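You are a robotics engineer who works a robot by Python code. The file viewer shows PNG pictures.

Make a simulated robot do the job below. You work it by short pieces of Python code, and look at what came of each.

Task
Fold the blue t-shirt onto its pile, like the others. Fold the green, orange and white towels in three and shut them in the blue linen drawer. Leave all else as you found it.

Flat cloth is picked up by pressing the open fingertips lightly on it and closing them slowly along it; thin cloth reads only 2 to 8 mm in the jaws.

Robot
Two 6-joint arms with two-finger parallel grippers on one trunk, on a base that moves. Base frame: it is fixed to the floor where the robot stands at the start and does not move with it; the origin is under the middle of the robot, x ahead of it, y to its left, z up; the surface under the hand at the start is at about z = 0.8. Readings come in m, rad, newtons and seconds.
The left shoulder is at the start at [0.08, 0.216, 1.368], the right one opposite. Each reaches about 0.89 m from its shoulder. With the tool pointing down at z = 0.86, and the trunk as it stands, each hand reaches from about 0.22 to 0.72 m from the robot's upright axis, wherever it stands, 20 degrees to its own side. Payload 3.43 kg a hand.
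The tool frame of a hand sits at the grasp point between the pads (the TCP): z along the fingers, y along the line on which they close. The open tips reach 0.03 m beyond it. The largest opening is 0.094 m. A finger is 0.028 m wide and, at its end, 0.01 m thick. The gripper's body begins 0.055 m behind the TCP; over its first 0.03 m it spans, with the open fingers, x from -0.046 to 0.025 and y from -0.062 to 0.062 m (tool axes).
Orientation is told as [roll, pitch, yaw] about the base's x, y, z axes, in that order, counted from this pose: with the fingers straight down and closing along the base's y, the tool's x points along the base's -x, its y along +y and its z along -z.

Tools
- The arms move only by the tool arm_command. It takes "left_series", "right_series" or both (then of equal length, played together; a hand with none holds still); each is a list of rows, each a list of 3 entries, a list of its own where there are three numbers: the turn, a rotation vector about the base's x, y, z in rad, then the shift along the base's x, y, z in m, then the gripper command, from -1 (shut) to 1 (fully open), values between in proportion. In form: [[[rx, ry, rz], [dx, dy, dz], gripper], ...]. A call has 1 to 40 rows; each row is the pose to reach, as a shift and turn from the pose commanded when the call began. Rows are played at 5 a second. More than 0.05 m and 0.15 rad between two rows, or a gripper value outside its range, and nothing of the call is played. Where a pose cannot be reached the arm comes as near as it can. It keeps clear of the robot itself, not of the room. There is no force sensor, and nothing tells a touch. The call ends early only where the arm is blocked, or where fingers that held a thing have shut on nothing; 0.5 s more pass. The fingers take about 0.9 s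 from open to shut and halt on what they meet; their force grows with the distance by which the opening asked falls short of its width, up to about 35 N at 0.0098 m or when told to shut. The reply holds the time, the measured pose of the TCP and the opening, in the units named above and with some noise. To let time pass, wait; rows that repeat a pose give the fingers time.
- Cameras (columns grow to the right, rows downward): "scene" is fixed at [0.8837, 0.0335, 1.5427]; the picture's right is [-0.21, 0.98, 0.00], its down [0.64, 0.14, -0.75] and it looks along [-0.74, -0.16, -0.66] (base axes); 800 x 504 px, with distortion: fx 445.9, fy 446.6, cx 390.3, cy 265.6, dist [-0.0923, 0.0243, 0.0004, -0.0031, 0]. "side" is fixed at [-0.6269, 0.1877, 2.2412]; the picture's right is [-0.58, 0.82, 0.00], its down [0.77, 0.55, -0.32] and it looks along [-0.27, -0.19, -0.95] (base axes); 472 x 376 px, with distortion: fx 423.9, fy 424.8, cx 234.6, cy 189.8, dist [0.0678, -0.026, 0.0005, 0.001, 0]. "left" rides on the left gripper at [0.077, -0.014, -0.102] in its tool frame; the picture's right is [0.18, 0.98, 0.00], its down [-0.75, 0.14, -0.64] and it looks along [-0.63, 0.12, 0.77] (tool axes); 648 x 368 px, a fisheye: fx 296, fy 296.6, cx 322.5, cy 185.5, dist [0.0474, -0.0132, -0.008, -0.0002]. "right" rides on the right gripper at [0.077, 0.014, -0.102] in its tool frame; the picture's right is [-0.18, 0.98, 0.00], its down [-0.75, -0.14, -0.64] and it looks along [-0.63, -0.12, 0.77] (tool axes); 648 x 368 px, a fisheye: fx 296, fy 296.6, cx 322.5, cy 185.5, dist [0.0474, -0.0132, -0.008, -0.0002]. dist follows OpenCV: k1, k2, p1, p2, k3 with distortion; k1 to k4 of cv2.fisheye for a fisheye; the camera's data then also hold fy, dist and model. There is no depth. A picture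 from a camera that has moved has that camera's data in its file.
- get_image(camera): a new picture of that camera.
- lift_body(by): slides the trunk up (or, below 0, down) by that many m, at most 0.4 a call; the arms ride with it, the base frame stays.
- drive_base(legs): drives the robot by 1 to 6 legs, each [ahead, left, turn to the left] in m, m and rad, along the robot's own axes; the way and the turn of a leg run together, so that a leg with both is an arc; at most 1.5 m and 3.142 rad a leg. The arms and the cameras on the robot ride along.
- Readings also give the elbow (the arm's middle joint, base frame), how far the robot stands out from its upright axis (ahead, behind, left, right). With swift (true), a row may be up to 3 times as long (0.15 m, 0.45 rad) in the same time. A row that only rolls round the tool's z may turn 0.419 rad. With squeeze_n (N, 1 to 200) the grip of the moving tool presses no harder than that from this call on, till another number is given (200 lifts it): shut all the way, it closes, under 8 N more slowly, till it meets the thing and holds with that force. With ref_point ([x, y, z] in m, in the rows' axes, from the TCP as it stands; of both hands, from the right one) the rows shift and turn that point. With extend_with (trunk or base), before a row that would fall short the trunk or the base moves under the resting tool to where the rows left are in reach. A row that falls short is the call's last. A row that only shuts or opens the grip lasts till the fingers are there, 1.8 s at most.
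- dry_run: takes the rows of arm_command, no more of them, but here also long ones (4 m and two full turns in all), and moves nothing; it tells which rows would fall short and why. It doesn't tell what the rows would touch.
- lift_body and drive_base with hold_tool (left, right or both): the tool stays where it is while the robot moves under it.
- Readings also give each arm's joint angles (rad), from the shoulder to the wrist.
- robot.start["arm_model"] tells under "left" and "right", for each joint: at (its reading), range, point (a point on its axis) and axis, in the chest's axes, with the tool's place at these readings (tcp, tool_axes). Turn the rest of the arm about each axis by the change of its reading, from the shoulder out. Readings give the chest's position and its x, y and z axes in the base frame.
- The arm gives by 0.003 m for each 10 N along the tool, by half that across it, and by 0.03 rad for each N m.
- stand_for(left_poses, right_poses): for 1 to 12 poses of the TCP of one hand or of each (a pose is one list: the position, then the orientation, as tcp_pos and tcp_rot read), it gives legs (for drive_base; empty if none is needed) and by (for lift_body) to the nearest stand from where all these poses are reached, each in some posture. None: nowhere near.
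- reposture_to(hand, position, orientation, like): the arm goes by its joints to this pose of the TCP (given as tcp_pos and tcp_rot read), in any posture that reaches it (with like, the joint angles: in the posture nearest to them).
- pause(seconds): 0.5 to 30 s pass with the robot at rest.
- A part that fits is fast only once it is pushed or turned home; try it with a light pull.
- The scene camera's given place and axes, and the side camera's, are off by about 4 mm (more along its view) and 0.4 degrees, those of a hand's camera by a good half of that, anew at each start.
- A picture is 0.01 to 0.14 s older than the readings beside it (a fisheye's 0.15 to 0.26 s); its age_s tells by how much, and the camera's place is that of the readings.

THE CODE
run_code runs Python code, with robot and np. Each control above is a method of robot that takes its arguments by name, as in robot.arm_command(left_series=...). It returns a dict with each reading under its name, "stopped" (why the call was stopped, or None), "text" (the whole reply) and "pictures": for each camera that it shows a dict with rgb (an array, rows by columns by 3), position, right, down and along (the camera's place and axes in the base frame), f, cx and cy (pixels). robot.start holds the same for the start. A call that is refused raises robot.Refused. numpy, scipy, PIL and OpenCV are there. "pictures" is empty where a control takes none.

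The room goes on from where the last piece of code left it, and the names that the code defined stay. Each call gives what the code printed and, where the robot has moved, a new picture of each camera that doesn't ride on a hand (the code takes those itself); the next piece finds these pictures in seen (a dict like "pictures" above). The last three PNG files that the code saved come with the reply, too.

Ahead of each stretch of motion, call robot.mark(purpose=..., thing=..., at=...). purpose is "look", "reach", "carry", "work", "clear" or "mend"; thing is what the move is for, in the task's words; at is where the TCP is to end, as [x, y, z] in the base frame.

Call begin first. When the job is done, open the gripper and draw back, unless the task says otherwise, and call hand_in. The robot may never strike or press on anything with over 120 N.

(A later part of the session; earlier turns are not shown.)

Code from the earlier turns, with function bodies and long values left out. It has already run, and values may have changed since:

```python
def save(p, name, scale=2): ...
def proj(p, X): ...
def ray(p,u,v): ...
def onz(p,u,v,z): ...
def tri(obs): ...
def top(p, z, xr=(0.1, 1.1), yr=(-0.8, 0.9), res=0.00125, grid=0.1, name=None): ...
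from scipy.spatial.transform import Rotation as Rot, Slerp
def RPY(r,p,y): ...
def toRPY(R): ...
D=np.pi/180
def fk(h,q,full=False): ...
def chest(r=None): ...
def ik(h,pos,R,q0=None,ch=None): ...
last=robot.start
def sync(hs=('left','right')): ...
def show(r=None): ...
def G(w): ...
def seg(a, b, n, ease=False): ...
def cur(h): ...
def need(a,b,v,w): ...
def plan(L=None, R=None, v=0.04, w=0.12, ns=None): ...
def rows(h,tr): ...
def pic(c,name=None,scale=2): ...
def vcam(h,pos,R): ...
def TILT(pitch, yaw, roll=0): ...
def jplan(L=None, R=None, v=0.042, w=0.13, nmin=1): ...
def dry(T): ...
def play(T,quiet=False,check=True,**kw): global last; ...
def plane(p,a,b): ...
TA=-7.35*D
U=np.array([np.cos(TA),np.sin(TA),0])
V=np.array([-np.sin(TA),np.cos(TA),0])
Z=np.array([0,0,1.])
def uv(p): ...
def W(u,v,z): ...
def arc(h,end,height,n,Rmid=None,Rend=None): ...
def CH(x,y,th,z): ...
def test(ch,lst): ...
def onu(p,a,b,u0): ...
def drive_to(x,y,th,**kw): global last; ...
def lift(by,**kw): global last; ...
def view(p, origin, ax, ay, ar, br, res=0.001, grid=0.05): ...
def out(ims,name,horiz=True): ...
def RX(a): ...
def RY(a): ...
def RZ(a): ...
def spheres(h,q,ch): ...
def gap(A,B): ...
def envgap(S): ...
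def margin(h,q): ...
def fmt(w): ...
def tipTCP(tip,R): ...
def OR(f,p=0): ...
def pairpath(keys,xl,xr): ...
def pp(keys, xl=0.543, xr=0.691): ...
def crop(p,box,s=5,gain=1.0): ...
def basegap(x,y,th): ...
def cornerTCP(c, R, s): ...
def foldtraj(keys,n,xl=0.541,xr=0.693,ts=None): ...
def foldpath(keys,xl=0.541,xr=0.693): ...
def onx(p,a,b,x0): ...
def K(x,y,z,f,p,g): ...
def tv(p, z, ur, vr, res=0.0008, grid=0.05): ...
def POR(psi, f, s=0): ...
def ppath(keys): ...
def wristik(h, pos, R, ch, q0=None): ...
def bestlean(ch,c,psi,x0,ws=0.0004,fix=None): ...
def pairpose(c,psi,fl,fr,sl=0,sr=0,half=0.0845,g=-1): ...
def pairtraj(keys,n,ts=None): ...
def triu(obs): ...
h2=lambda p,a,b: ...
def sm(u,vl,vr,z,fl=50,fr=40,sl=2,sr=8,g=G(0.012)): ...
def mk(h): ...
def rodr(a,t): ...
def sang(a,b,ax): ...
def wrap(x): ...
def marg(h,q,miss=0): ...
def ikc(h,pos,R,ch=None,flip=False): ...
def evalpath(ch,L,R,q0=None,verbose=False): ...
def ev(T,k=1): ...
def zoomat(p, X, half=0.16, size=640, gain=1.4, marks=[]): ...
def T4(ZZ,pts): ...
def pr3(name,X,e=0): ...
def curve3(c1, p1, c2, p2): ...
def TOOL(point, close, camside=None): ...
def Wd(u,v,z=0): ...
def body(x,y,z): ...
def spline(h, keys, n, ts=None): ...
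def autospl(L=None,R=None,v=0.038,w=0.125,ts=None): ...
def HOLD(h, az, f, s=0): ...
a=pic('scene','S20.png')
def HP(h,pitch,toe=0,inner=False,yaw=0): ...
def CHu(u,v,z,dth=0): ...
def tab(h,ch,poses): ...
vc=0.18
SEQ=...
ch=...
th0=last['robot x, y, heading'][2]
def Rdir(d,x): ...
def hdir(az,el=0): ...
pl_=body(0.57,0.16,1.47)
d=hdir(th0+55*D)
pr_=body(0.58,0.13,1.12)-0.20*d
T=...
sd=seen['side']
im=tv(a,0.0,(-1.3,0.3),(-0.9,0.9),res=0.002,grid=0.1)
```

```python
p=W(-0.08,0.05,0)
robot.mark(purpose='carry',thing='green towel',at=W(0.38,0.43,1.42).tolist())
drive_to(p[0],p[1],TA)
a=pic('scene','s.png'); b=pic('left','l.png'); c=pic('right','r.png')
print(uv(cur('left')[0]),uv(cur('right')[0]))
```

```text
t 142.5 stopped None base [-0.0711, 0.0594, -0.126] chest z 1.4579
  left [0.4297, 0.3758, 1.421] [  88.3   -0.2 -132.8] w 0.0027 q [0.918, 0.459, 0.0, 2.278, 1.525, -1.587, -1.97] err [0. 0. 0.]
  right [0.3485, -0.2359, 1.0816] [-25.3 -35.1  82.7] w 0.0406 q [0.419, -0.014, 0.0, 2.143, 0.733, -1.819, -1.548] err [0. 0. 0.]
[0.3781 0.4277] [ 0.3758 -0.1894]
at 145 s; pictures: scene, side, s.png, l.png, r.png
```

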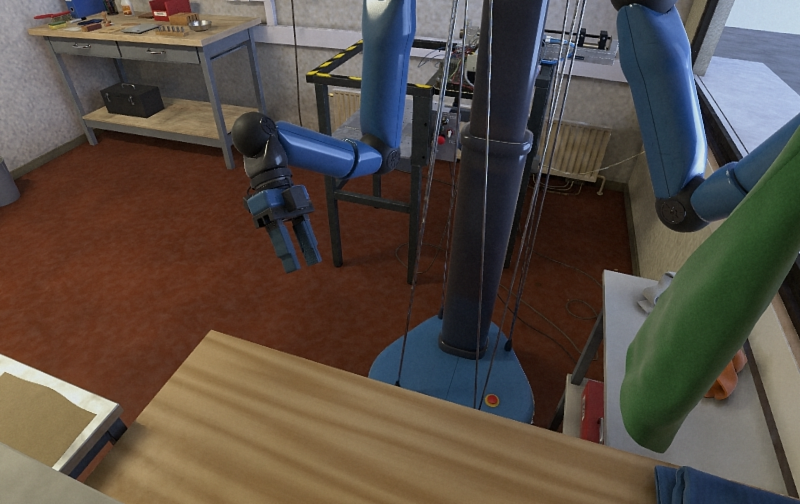

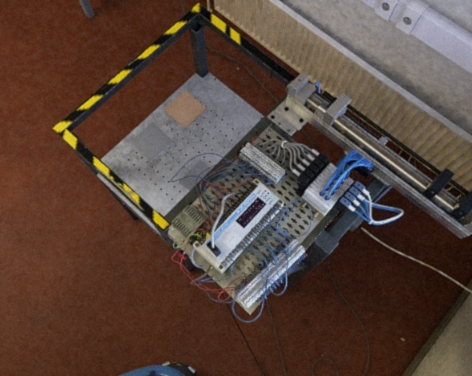

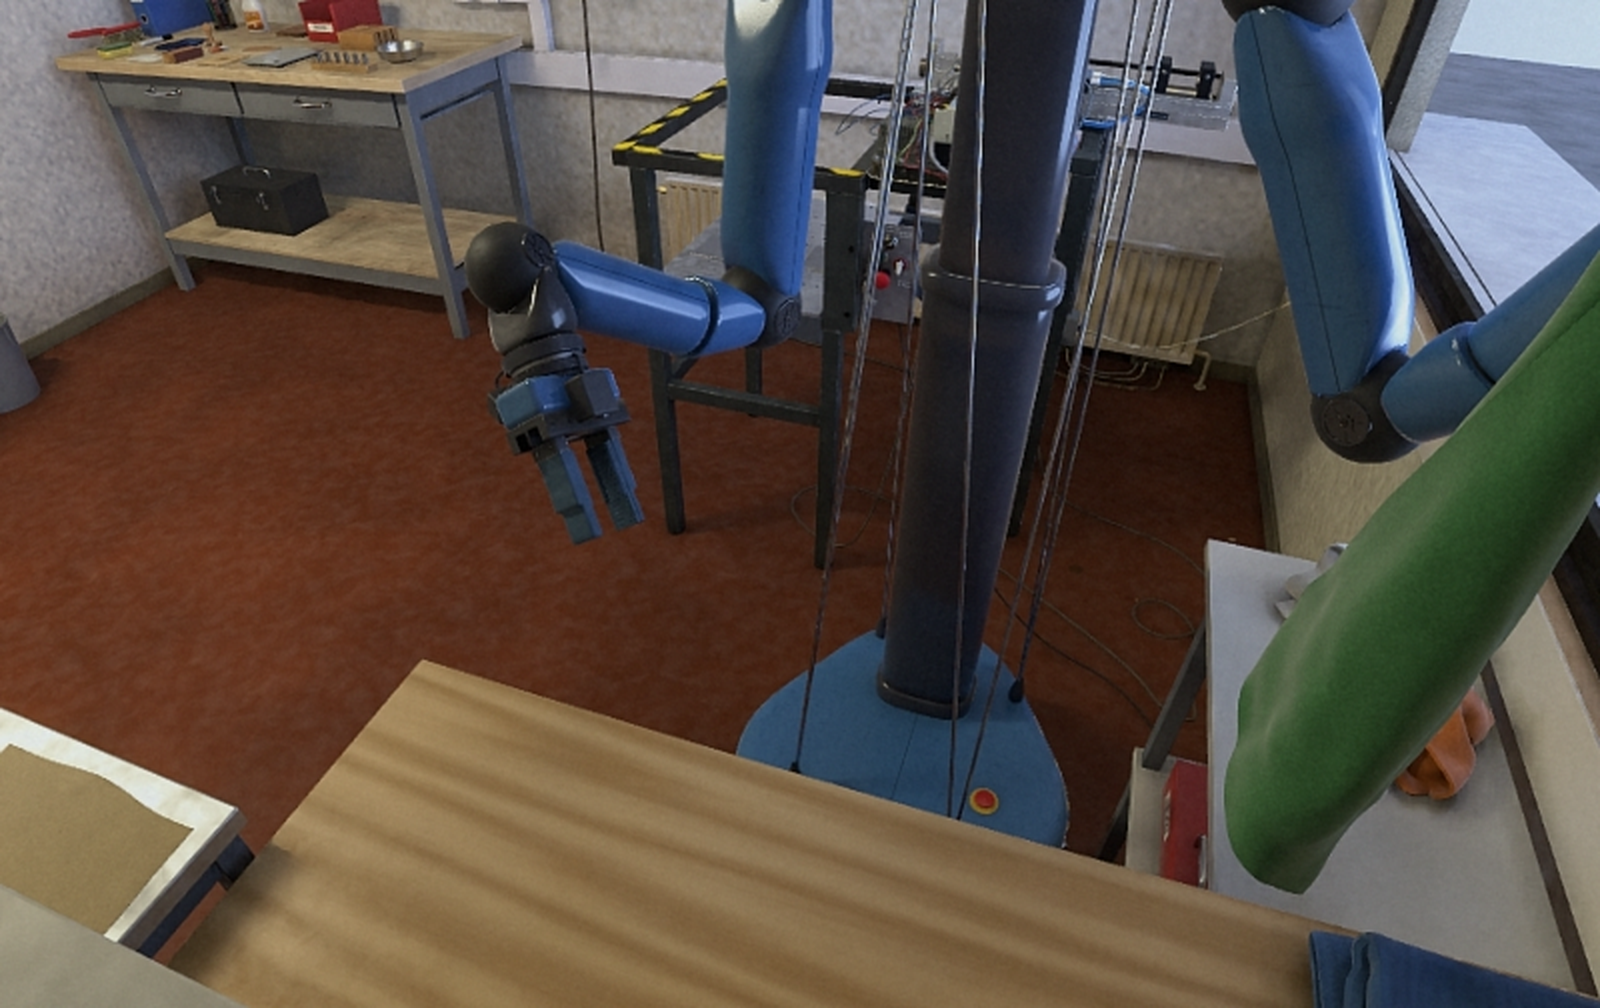

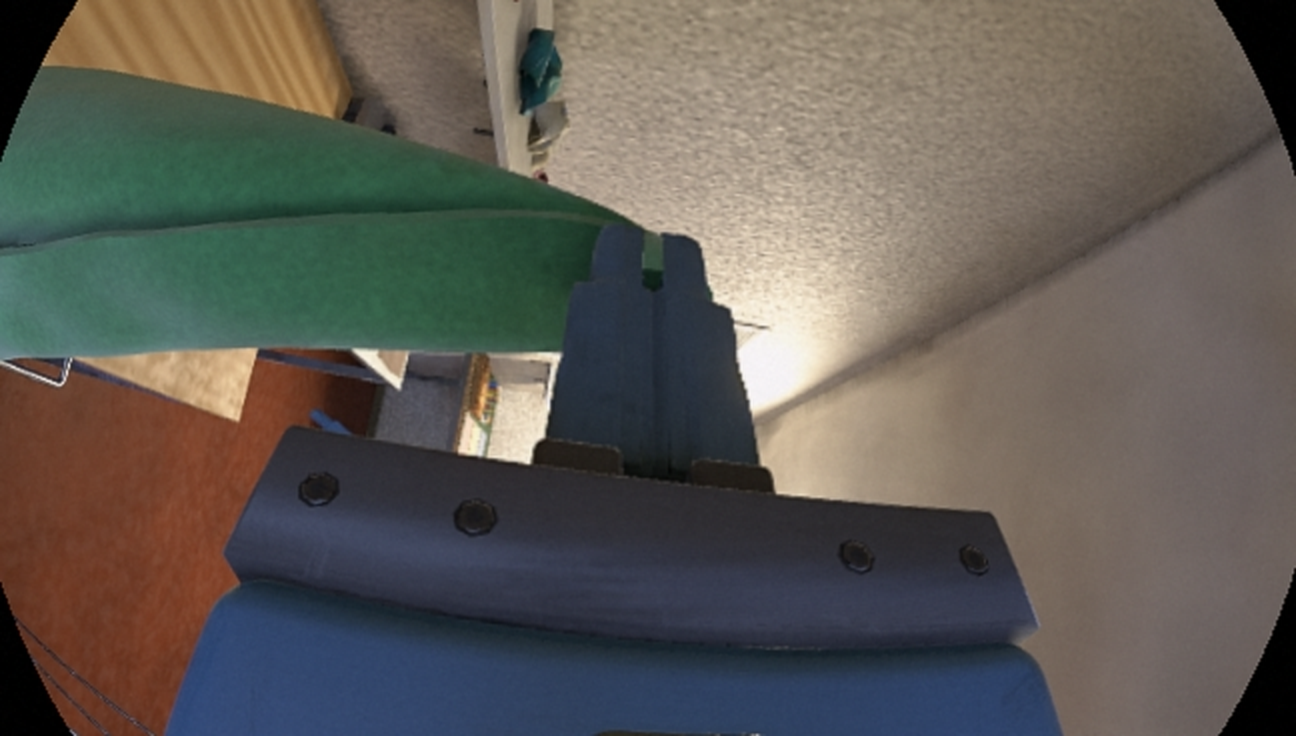

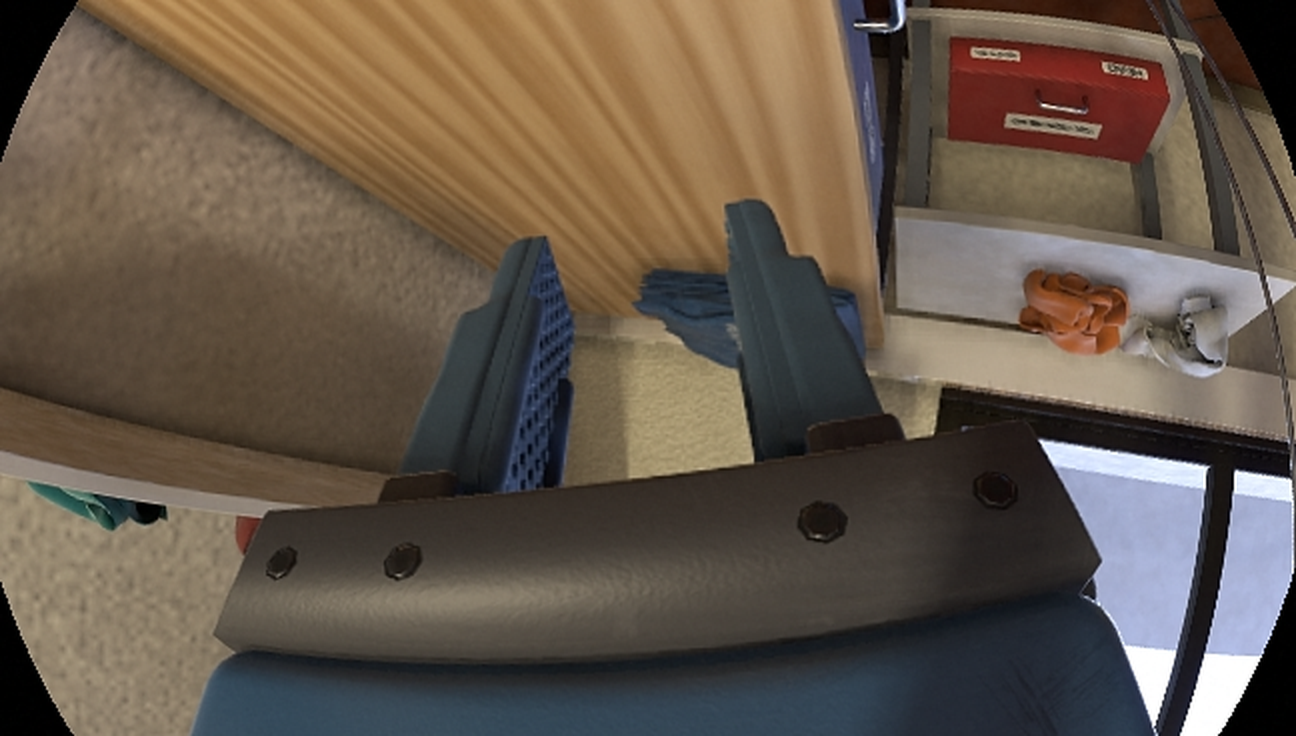

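```python
for px in [(1302,893),(1243,690),(1230,790)]:
    print(px,[ (z,np.round(uv(onz(a,px[0]/2,px[1]/2,z)),3).tolist()) for z in (0.85,0.9,0.95,1.0,1.05,1.1)])
S21=a
def sh(h):
    cp,cR=chest(); return cp+cR@np.array([0.08,0.216 if h=='left' else -0.216,0])
def slerpR(A,B,s): return Slerp([0,1],Rot.from_matrix([A,B]))(s).as_matrix()
keysL=[]
for s in (0.33,0.66,1.0):
    an=0.918+(-0.28-0.918)*s; az=(-35+(12+35)*s)*D
    wr=sh('left')+hdir(TA+an)*(0.335-0.03*s); wr[2]=1.427-0.02*s
    Rr_=HOLD('left',TA+az,88); keysL.append((wr+0.205*Rr_[:,2],Rr_,-1))
    print(uv(keysL[-1][0]),keysL[-1][0][2])
d=hdir(TA+45*D); Bq=keysL[-1][0]+Wd(0,-0.035,-0.30); pr_=Bq-0.19*d; Rr_=Rdir(d,-Z)
keysR=[(cur('right')[0]+(pr_-cur('right')[0])*s,slerpR(cur('right')[1],Rr_,s),G(0.05)) for s in (0.33,0.66,1.0)]
T=autospl(L=keysL,R=keysR)
print(ev(T)); evalpath(chest(),T['left'],T['right'],verbose=True); print(dry(T))
```

```text
(1302, 893) [(0.85, [0.41, 0.447]), (0.9, [0.443, 0.426]), (0.95, [0.476, 0.404]), (1.0, [0.51, 0.382]), (1.05, [0.543, 0.36]), (1.1, [0.576, 0.339])]
(1243, 690) [(0.85, [0.196, 0.405]), (0.9, [0.244, 0.386]), (0.95, [0.293, 0.368]), (1.0, [0.342, 0.349]), (1.05, [0.391, 0.33]), (1.1, [0.44, 0.312])]
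(1230, 790) [(0.85, [0.323, 0.389]), (0.9, [0.362, 0.372]), (0.95, [0.402, 0.354]), (1.0, [0.442, 0.336]), (1.05, [0.482, 0.319]), (1.1, [0.521, 0.302])]
[0.4711 0.3614] 1.4132456031759875
[0.5133 0.2933] 1.4066456031759873
[0.4898 0.2258] 1.3998456031759874
9 rows err 0.000 marg 0.14 gap 0.158 env 0.232 table
left [0.462 0.352 1.419] [ 0.8   0.44  0.    2.31  1.33 -1.51 -1.95] 0.000 0.258 wall | right [ 0.35  -0.212  1.083] [ 0.39 -0.06  0.    2.16  0.8  -1.74 -1.48] 0.000 0.289 table | gap 0.321
left [0.489 0.328 1.416] [ 0.68  0.42  0.    2.34  1.14 -1.44 -1.92] 0.000 0.287 wall | right [ 0.351 -0.186  1.085] [ 0.35 -0.11  0.    2.17  0.86 -1.65 -1.42] 0.000 0.280 table | gap 0.321
left [0.51  0.303 1.414] [ 0.55  0.4   0.    2.36  0.93 -1.38 -1.87] 0.000 0.300 cart | right [ 0.352 -0.16   1.087] [ 0.31 -0.16  0.    2.17  0.91 -1.54 -1.37] 0.000 0.272 table | gap 0.321
left [0.526 0.278 1.411] [ 0.42  0.38  0.    2.39  0.71 -1.32 -1.81] 0.000 0.301 cart | right [ 0.353 -0.133  1.089] [ 0.24 -0.21  0.    2.17  0.96 -1.41 -1.32] 0.000 0.264 table | gap 0.321
left [0.54  0.252 1.409] [ 0.28  0.37  0.    2.39  0.47 -1.27 -1.74] 0.000 0.306 cart | right [ 0.355 -0.104  1.091] [ 0.16 -0.27  0.    2.17  1.02 -1.25 -1.29] 0.000 0.256 table | gap 0.321
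left [0.547 0.227 1.407] [ 0.14  0.36  0.    2.4   0.22 -1.24 -1.65] 0.000 0.312 cart | right [ 0.356 -0.075  1.094] [ 0.06 -0.31  0.    2.15  1.07 -1.07 -1.26] 0.000 0.249 table | gap 0.293
left [0.543 0.204 1.404] [ 0.    0.35  0.    2.41 -0.02 -1.22 -1.56] 0.000 0.318 cart | right [ 0.357 -0.047  1.096] [-0.06 -0.34  0.    2.12  1.14 -0.88 -1.25] 0.000 0.242 table | gap 0.245
left [0.533 0.182 1.402] [-0.13  0.34  0.    2.42 -0.27 -1.23 -1.47] 0.000 0.326 cart | right [ 0.358 -0.018  1.098] [-0.19 -0.36  0.    2.08  1.23 -0.67 -1.27] 0.000 0.237 table | gap 0.199
left [0.515 0.161 1.4  ] [-0.28  0.32  0.    2.43 -0.51 -1.27 -1.38] 0.000 0.334 cart | right [0.36 0.01 1.1 ] [-0.34 -0.36  0.    2.02  1.37 -0.46 -1.35] 0.000 0.232 table | gap 0.158
every row is in reach
at 147 s; pictures: scene, side
```

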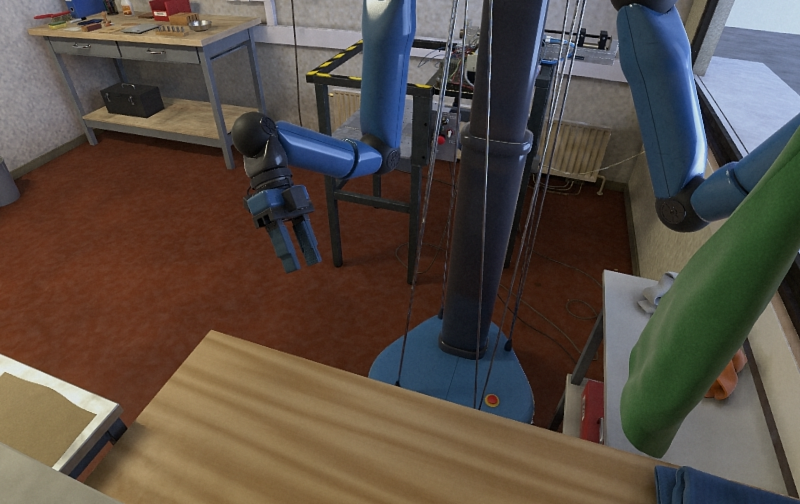

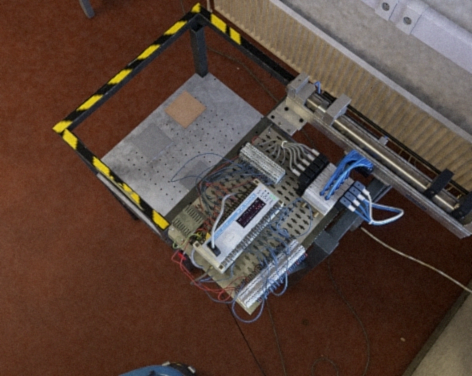

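```python
T=autospl(L=keysL,R=keysR,v=0.03,w=0.11)
robot.mark(purpose='reach',thing='second corner of the green towel',at=pr_.tolist())
play(T)
import time
time.sleep(1.5)
a=pic('scene','s.png'); b=pic('left','l.png'); c=pic('right','r.png')
```

```text
t 150.2 stopped None base [-0.0711, 0.0595, -0.126] chest z 1.4579
  left [0.5176, 0.161, 1.3987] [ 87.9  -0.2 -85.4] w 0.0027 q [-0.274, 0.323, 0.0, 2.433, -0.51, -1.267, -1.382] err [ 2.9 -0.3 -1.1]
  right [0.362, 0.0101, 1.0986] [ 74.4 -89.7 -36.8] w 0.0507 q [-0.344, -0.36, 0.0, 2.025, 1.37, -0.452, -1.344] err [ 2.3 -0.4 -1.2]
at 154 s; pictures: scene, side, s.png, l.png, r.png
```

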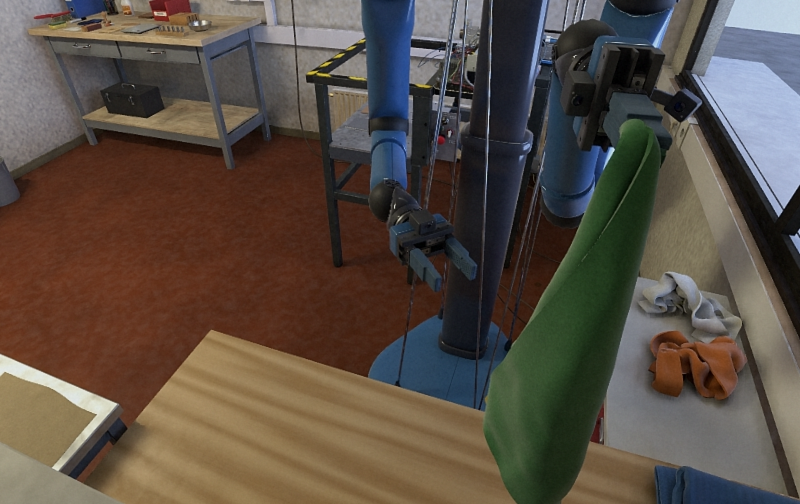

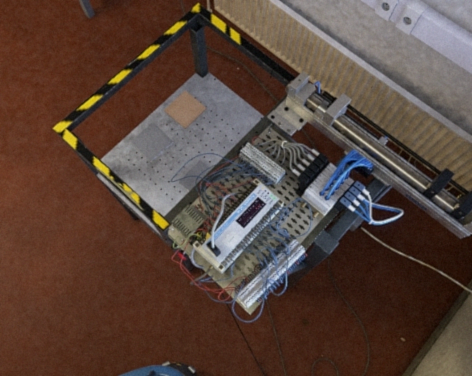

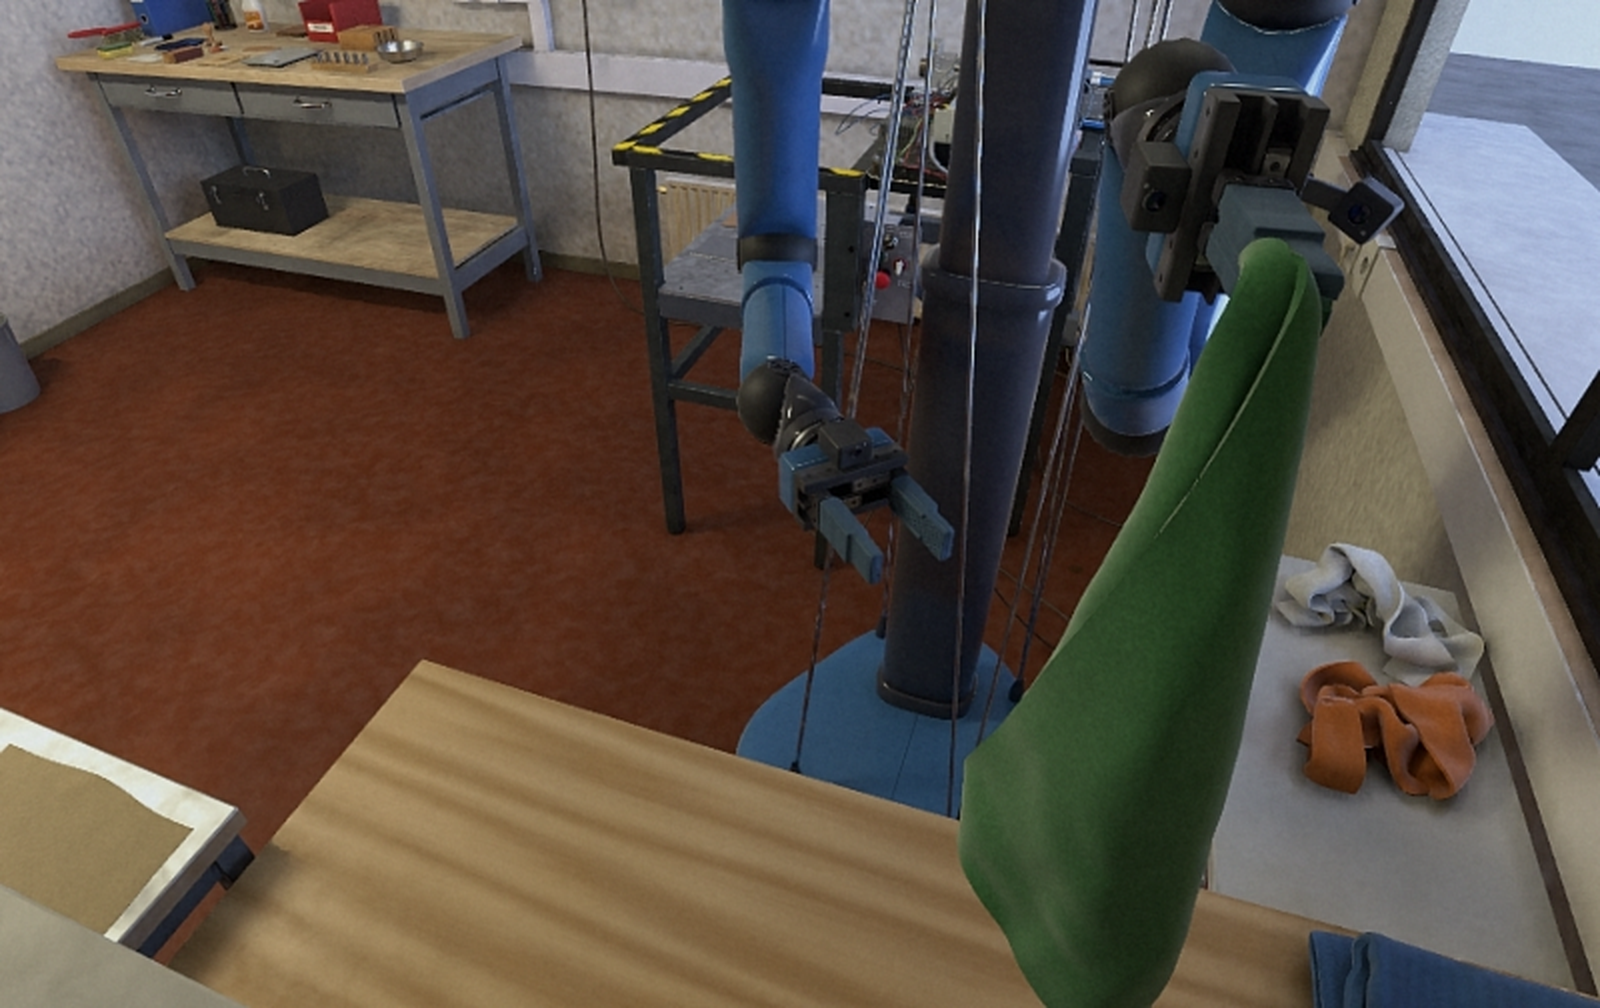

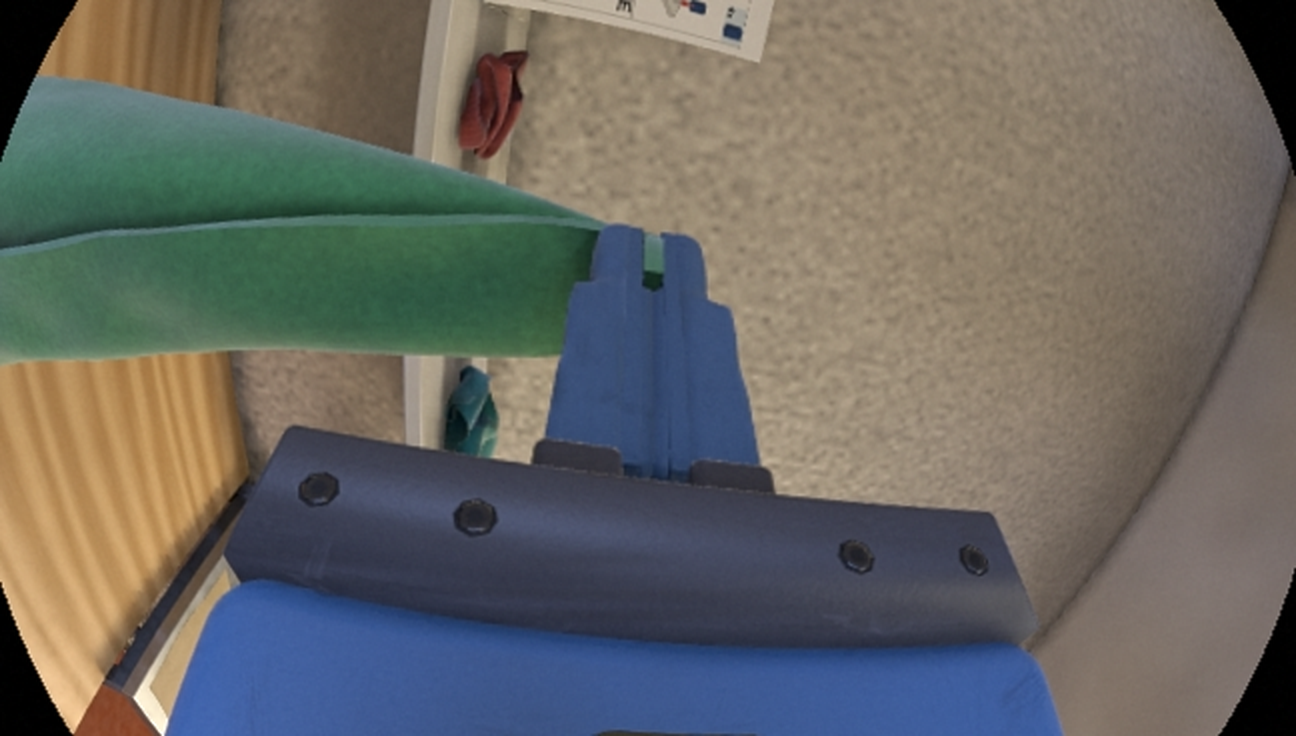

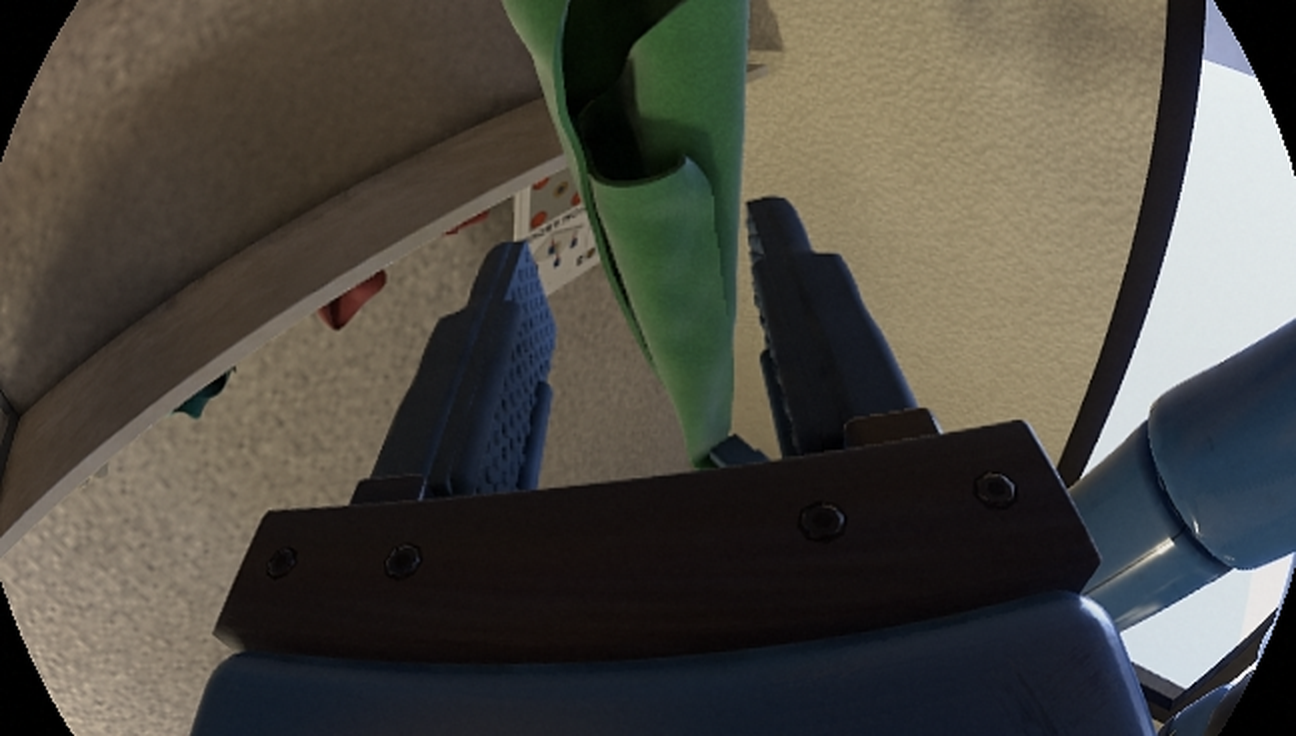

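```python
a=pic('scene'); c=pic('right'); b=pic('left')
S22,R22,L22=a,c,b
X=W(0.50,0.20,1.17)
z1=zoomat(c,X,half=0.22,size=900,gain=1.8)
z2=zoomat(a,W(0.51,0.2,1.14),half=0.30,size=900,gain=1.8)
out([z1['show'],z2['show']],'c.png')
im=crop(c,(240,0,400,240),s=5,gain=1.8)
out([im[::-1,::-1].copy()],'d.png')
```

```text
at 157 s; pictures: c.png, d.png
```

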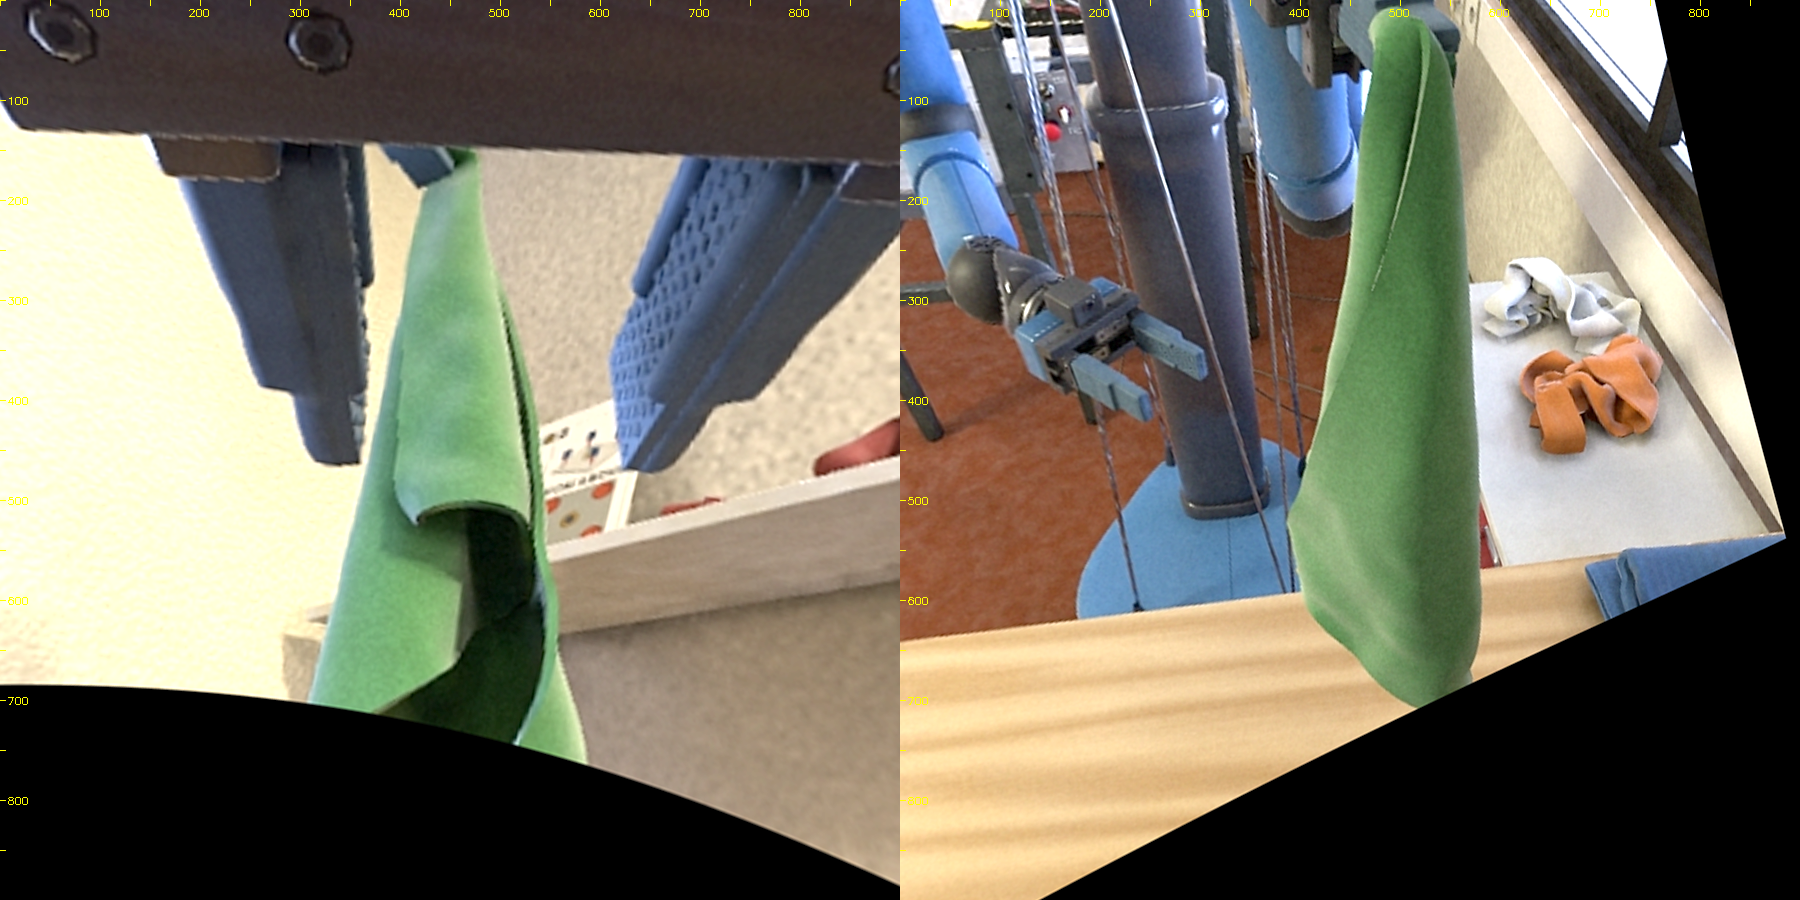

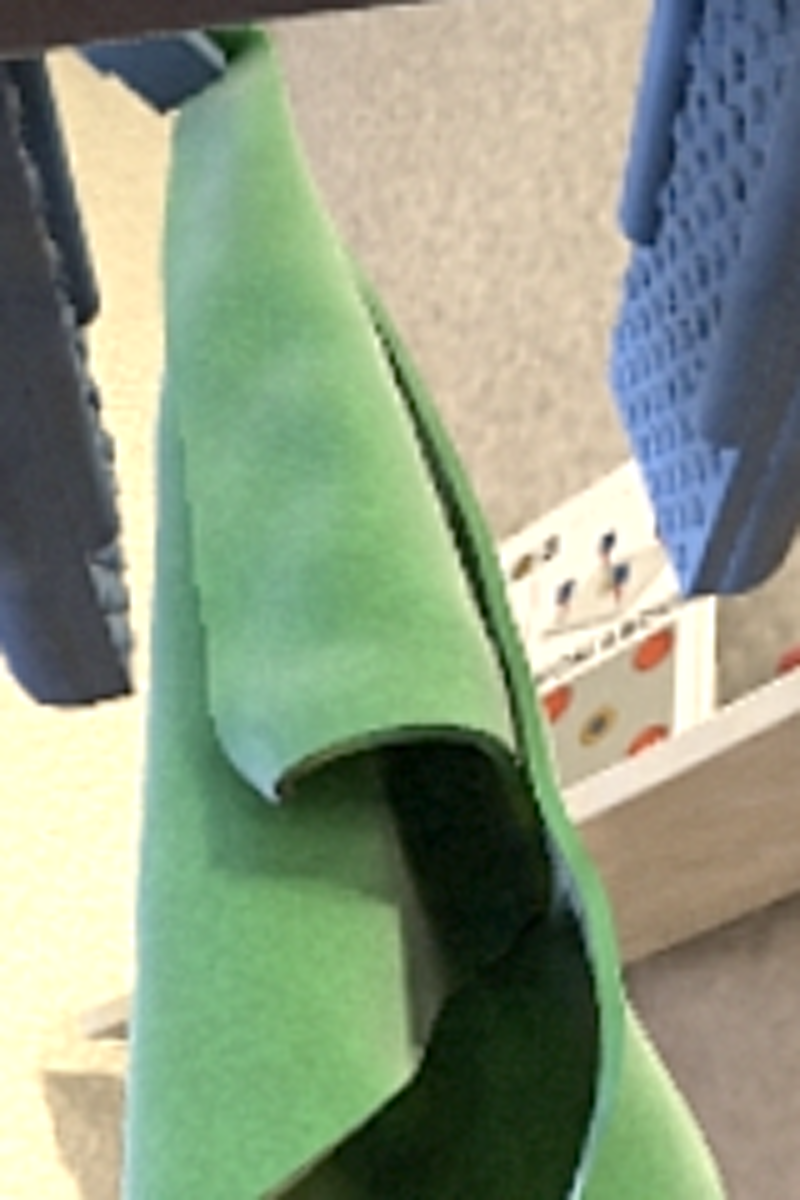

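```python
A=cur('left')[0]+cur('left')[1]@np.array([0,0,0.018])
print('A',uv(A),A[2])
for px in [(417,523),(470,503),(530,525),(395,480),(465,650),(310,700),(550,620)]:
    d=ray(z1,*px); o=np.array(z1['position'])
    print(px,[np.round(np.r_[uv(o+d*t),(o+d*t)[2],np.linalg.norm(o+d*t-A)],3).tolist() for t in (0.26,0.29,0.32,0.35)])
def Rup(az,el,slant=0,cam=1):
    d=hdir(TA+az*D,el); x=np.cross(d,Z); x/=np.linalg.norm(x)   # x to the right
    R=Rdir(d,x*cam); return R@Rot.from_rotvec([0,slant*D,0]).as_matrix()
for zb in (1.11,1.17):
  for az,el in [(20,45),(35,45),(45,45),(35,35)]:
    tab('right',chest(),[('%d %d'%(az,el),W(0.47,0.19,zb),Rup(az,el))])
```

```text
A [0.5074 0.2295] 1.3992174122353425
(417, 523) [[0.447, 0.167, 1.11, 0.302], [0.466, 0.188, 1.12, 0.285], [0.486, 0.208, 1.13, 0.271], [0.506, 0.228, 1.14, 0.259]]
(470, 503) [[0.458, 0.151, 1.117, 0.297], [0.479, 0.169, 1.128, 0.279], [0.5, 0.188, 1.139, 0.264], [0.522, 0.206, 1.15, 0.251]]
(530, 525) [[0.474, 0.136, 1.109, 0.307], [0.497, 0.152, 1.119, 0.291], [0.52, 0.169, 1.129, 0.278], [0.543, 0.185, 1.139, 0.267]]
(395, 480) [[0.436, 0.169, 1.124, 0.29], [0.455, 0.189, 1.136, 0.271], [0.474, 0.21, 1.148, 0.254], [0.492, 0.23, 1.16, 0.24]]
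(465, 650) [[0.467, 0.162, 1.066, 0.342], [0.49, 0.182, 1.071, 0.332], [0.512, 0.202, 1.076, 0.324], [0.534, 0.221, 1.081, 0.319]]
(310, 700) [[0.43, 0.201, 1.049, 0.36], [0.447, 0.225, 1.052, 0.353], [0.465, 0.249, 1.055, 0.347], [0.483, 0.272, 1.058, 0.345]]
(550, 620) [[0.485, 0.137, 1.076, 0.337], [0.509, 0.154, 1.082, 0.326], [0.533, 0.17, 1.088, 0.318], [0.557, 0.187, 1.094, 0.312]]
  20 45    [-0.74  0.45  0.    0.63 -2.86 -1.33  1.22] miss 0.000 marg 0.00 env 0.132 table | flip [ 0.28  1.33 -1.92] 0.23
  35 45    [-0.66  0.41  0.    0.7  -3.11 -1.25  1.53] miss 0.000 marg -0.25 env 0.127 table | flip [ 0.03  1.25 -1.61] 0.31
  45 45    [-0.6   0.42  0.    0.69  3.   -1.27  1.75] miss 0.000 marg -0.14 env 0.123 table | flip [-0.14  1.27 -1.4 ] 0.34
  35 35    [-0.66  0.26  0.    1.03 -3.09 -0.9   1.51] miss 0.000 marg -0.23 env 0.158 table | flip [ 0.05  0.9  -1.63] 0.31
  20 45    [-0.74  0.32  0.    1.04 -2.83 -1.05  1.13] miss 0.000 marg 0.03 env 0.189 table | flip [ 0.31  1.05 -2.01] 0.23
  35 45    [-0.66  0.29  0.    1.09 -3.1  -0.98  1.52] miss 0.000 marg -0.24 env 0.185 table | flip [ 0.04  0.98 -1.62] 0.31
  45 45    [-0.6   0.3   0.    1.08  2.98 -0.99  1.79] miss 0.000 marg -0.12 env 0.182 table | flip [-0.16  0.99 -1.35] 0.37
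  35 35    [-0.66  0.2   0.    1.31 -3.08 -0.68  1.5 ] miss 0.000 marg -0.22 env 0.216 table | flip [ 0.06  0.68 -1.65] 0.31
at 157 s; pictures: none, as the robot has not moved
```

```python
Bq=W(0.466,0.188,1.12)
for az,el in [(50,40),(55,40),(55,45),(60,45),(65,45)]:
    R_=Rup(az,el,0,-1)
    tab('right',chest(),[('%d %d'%(az,el),Bq,R_),('pre',Bq-0.10*R_[:,2],R_),('pre2',Bq-0.08*hdir(TA+az*D)-0.03*Z,R_)])
def rotabout(p,R,c,ang):
    Q=Rot.from_rotvec(Z*ang).as_matrix(); return c+Q@(p-c),Q@R
piv=W(0.495,0.215,1.40)
pL,RL_=rotabout(*cur('left')[:2],piv,30*D)
tab('left',chest(),[('L',pL,RL_)]); print(uv(pL))
```

```text
50 40    [-0.57  0.31  0.    0.94  2.87 -1.06 -1.23] miss 0.000 marg -0.01 env 0.146 table | flip [-0.27  1.06  1.91] 0.40
  pre      [-0.5   0.18  0.    0.9   2.84 -1.24 -1.23] miss 0.000 marg 0.02 env 0.104 table | flip [-0.3   1.24  1.92] 0.47
  pre2     [-0.5   0.1   0.    1.13  2.82 -1.1  -1.17] miss 0.000 marg 0.04 env 0.134 table | flip [-0.32  1.1   1.97] 0.47
  55 40    [-0.54  0.32  0.    0.92  2.78 -1.1  -1.12] miss 0.000 marg 0.08 env 0.145 table | flip [-0.36  1.1   2.02] 0.43
  pre      [-0.45  0.21  0.    0.85  2.74 -1.3  -1.11] miss 0.000 marg 0.12 env 0.095 table | flip [-0.4   1.3   2.03] 0.50
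  pre2     [-0.45  0.13  0.    1.09  2.72 -1.16 -1.04] miss 0.000 marg 0.15 env 0.127 table | flip [-0.42  1.16  2.1 ] 0.52
  55 45    [-0.55  0.4   0.    0.75  2.84 -1.26 -1.18] miss 0.000 marg 0.02 env 0.131 table | flip [-0.3   1.26  1.97] 0.40
  pre      [-0.48  0.36  0.    0.54  2.8  -1.52 -1.2 ] miss 0.000 marg 0.06 env 0.073 table | flip [-0.34  1.52  1.95] 0.19
  pre2     [-0.46  0.19  0.    0.96  2.78 -1.29 -1.1 ] miss 0.000 marg 0.08 env 0.112 table | flip [-0.36  1.29  2.04] 0.51
  60 45    [-0.52  0.43  0.    0.7   2.77 -1.32 -1.08] miss 0.000 marg 0.10 env 0.130 table | flip [-0.38  1.32  2.06] 0.35
  pre      [-0.43  0.43  0.    0.41  2.72 -1.61 -1.13] miss 0.000 marg 0.06 env 0.067 table | flip [-0.42  1.61  2.02] 0.06
  pre2     [-0.42  0.22  0.    0.91  2.7  -1.35 -0.99] miss 0.000 marg 0.16 env 0.107 table | flip [-0.44  1.35  2.15] 0.55
  65 45    [-0.5   0.46  0.    0.64  2.7  -1.38 -1.  ] miss 0.000 marg 0.16 env 0.130 table | flip [-0.44  1.38  2.14] 0.29
  pre      [-0.4   0.52  0.    0.25  2.64 -1.72 -1.08] miss 0.004 marg -0.14 env 0.065 table | flip [-0.5   1.72  2.06] -0.14
  pre2     [-0.38  0.27  0.    0.84  2.63 -1.42 -0.9 ] miss 0.000 marg 0.23 env 0.103 table | flip [-0.51  1.42  2.24] 0.49
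  L        [-0.5   0.45  0.    2.18 -1.26 -1.44 -1.09] miss 0.000 marg 0.39 env 0.359 shelf | flip [1.88 1.44 2.06] 0.39
[0.4851 0.2217]
at 157 s; pictures: none, as the robot has not moved
```

```python
ANG=35*D
pL0,RL0=cur('left')[:2]
Bq2=rotabout(Bq,np.eye(3),piv,ANG)[0]
Rg=Rup(58,42,0,-1); Ptip=Bq2+0.02*Z+0.012*hdir(TA-32*D)
pre=Ptip-0.03*Rg[:,2]-0.085*hdir(TA+58*D)-0.005*Z
p0,R0_=cur('right')[:2]
kl=[(*rotabout(pL0,RL0,piv,ANG*s),-1) for s in (0.5,1.0)]
kr=[(p0+(pre-p0)*s,slerpR(R0_,Rg,s),G(0.05)) for s in (0.5,1.0)]
T=autospl(L=kl,R=kr,w=0.135)
print(ev(T)); evalpath(chest(),T['left'],T['right'],verbose=True)
robot.mark(purpose='reach',thing='second corner of the green towel',at=pre.tolist())
play(T); time.sleep(2.0)
a=pic('scene'); c=pic('right','r.png')
z3=zoomat(c,Bq2,half=0.12,size=900,gain=1.8,marks=[Bq2]); z4=zoomat(a,W(0.51,0.2,1.14),half=0.30,size=900,gain=1.8)
out([z3['show'],z4['show']],'c.png')
```

```text
14 rows err 0.000 marg 0.14 gap 0.141 env 0.137 table
left [0.514 0.161 1.4  ] [-0.31  0.33  0.    2.43 -0.59 -1.28 -1.36] 0.000 0.336 cart | right [0.366 0.011 1.101] [-0.3  -0.33  0.    1.99  1.49 -0.54 -1.34] 0.000 0.230 table | gap 0.158
left [0.514 0.161 1.4  ] [-0.33  0.34  0.    2.41 -0.66 -1.29 -1.33] 0.000 0.340 cart | right [0.372 0.012 1.102] [-0.27 -0.3   0.    1.94  1.58 -0.62 -1.32] 0.000 0.228 table | gap 0.159
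left [0.513 0.161 1.4  ] [-0.35  0.34  0.    2.4  -0.73 -1.3  -1.31] 0.000 0.343 cart | right [0.378 0.013 1.103] [-0.24 -0.26  0.    1.89  1.68 -0.69 -1.29] 0.000 0.226 table | gap 0.159
left [0.513 0.16  1.4  ] [-0.38  0.35  0.    2.38 -0.8  -1.31 -1.28] 0.000 0.347 cart | right [0.385 0.014 1.104] [-0.23 -0.23  0.    1.84  1.76 -0.75 -1.25] 0.000 0.226 table | gap 0.161
left [0.512 0.16  1.4  ] [-0.4   0.36  0.    2.36 -0.86 -1.32 -1.25] 0.000 0.350 cart | right [0.391 0.015 1.105] [-0.21 -0.19  0.    1.78  1.85 -0.81 -1.21] 0.000 0.225 table | gap 0.163
left [0.512 0.16  1.4  ] [-0.42  0.37  0.    2.33 -0.93 -1.34 -1.23] 0.000 0.354 cart | right [0.397 0.015 1.106] [-0.21 -0.15  0.    1.71  1.93 -0.86 -1.18] 0.000 0.226 table | gap 0.165
left [0.511 0.16  1.4  ] [-0.43  0.39  0.    2.31 -0.99 -1.35 -1.2 ] 0.000 0.358 cart | right [0.403 0.016 1.107] [-0.21 -0.12  0.    1.65  2.02 -0.91 -1.14] 0.000 0.216 table | gap 0.167
left [0.511 0.159 1.4  ] [-0.45  0.4   0.    2.29 -1.04 -1.37 -1.18] 0.000 0.361 table | right [0.409 0.017 1.108] [-0.21 -0.08  0.    1.58  2.1  -0.96 -1.1 ] 0.000 0.203 table | gap 0.165
left [0.511 0.159 1.4  ] [-0.46  0.41  0.    2.26 -1.1  -1.38 -1.16] 0.000 0.361 table | right [0.416 0.018 1.11 ] [-0.22 -0.05  0.    1.51  2.19 -1.   -1.06] 0.000 0.190 table | gap 0.160
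left [0.51  0.159 1.4  ] [-0.48  0.42  0.    2.23 -1.16 -1.4  -1.13] 0.000 0.361 table | right [0.422 0.019 1.111] [-0.23 -0.01  0.    1.43  2.27 -1.05 -1.02] 0.000 0.178 table | gap 0.156
left [0.51  0.158 1.4  ] [-0.49  0.44  0.    2.21 -1.21 -1.42 -1.11] 0.000 0.362 table | right [0.428 0.02  1.112] [-0.25  0.03  0.    1.36  2.35 -1.09 -0.98] 0.000 0.166 table | gap 0.151
left [0.51  0.158 1.4  ] [-0.5   0.45  0.    2.18 -1.26 -1.44 -1.09] 0.000 0.359 shelf | right [0.434 0.02  1.113] [-0.27  0.06  0.    1.29  2.44 -1.13 -0.94] 0.000 0.155 table | gap 0.147
left [0.509 0.157 1.4  ] [-0.51  0.47  0.    2.15 -1.31 -1.46 -1.06] 0.000 0.356 shelf | right [0.44  0.021 1.114] [-0.29  0.1   0.    1.22  2.52 -1.17 -0.89] 0.000 0.146 table | gap 0.144
left [0.509 0.157 1.4  ] [-0.51  0.48  0.    2.12 -1.35 -1.48 -1.04] 0.000 0.353 shelf | right [0.447 0.022 1.115] [-0.31  0.13  0.    1.15  2.6  -1.21 -0.84] 0.000 0.137 table | gap 0.141
t 160.5 stopped None base [-0.0711, 0.0594, -0.126] chest z 1.4579
  left [0.5129, 0.1571, 1.3987] [ 87.9  -0.2 -50.1] w 0.0027 q [-0.508, 0.489, 0.0, 2.103, -1.349, -1.478, -1.03] err [ 4.1  0.1 -1.1]
  right [0.45, 0.0222, 1.1131] [132.2   0.  -39. ] w 0.0507 q [-0.309, 0.148, 0.0, 1.121, 2.602, -1.229, -0.846] err [ 3.5  0.2 -1.8]
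at 163 s; pictures: scene, side, r.png, c.png
```

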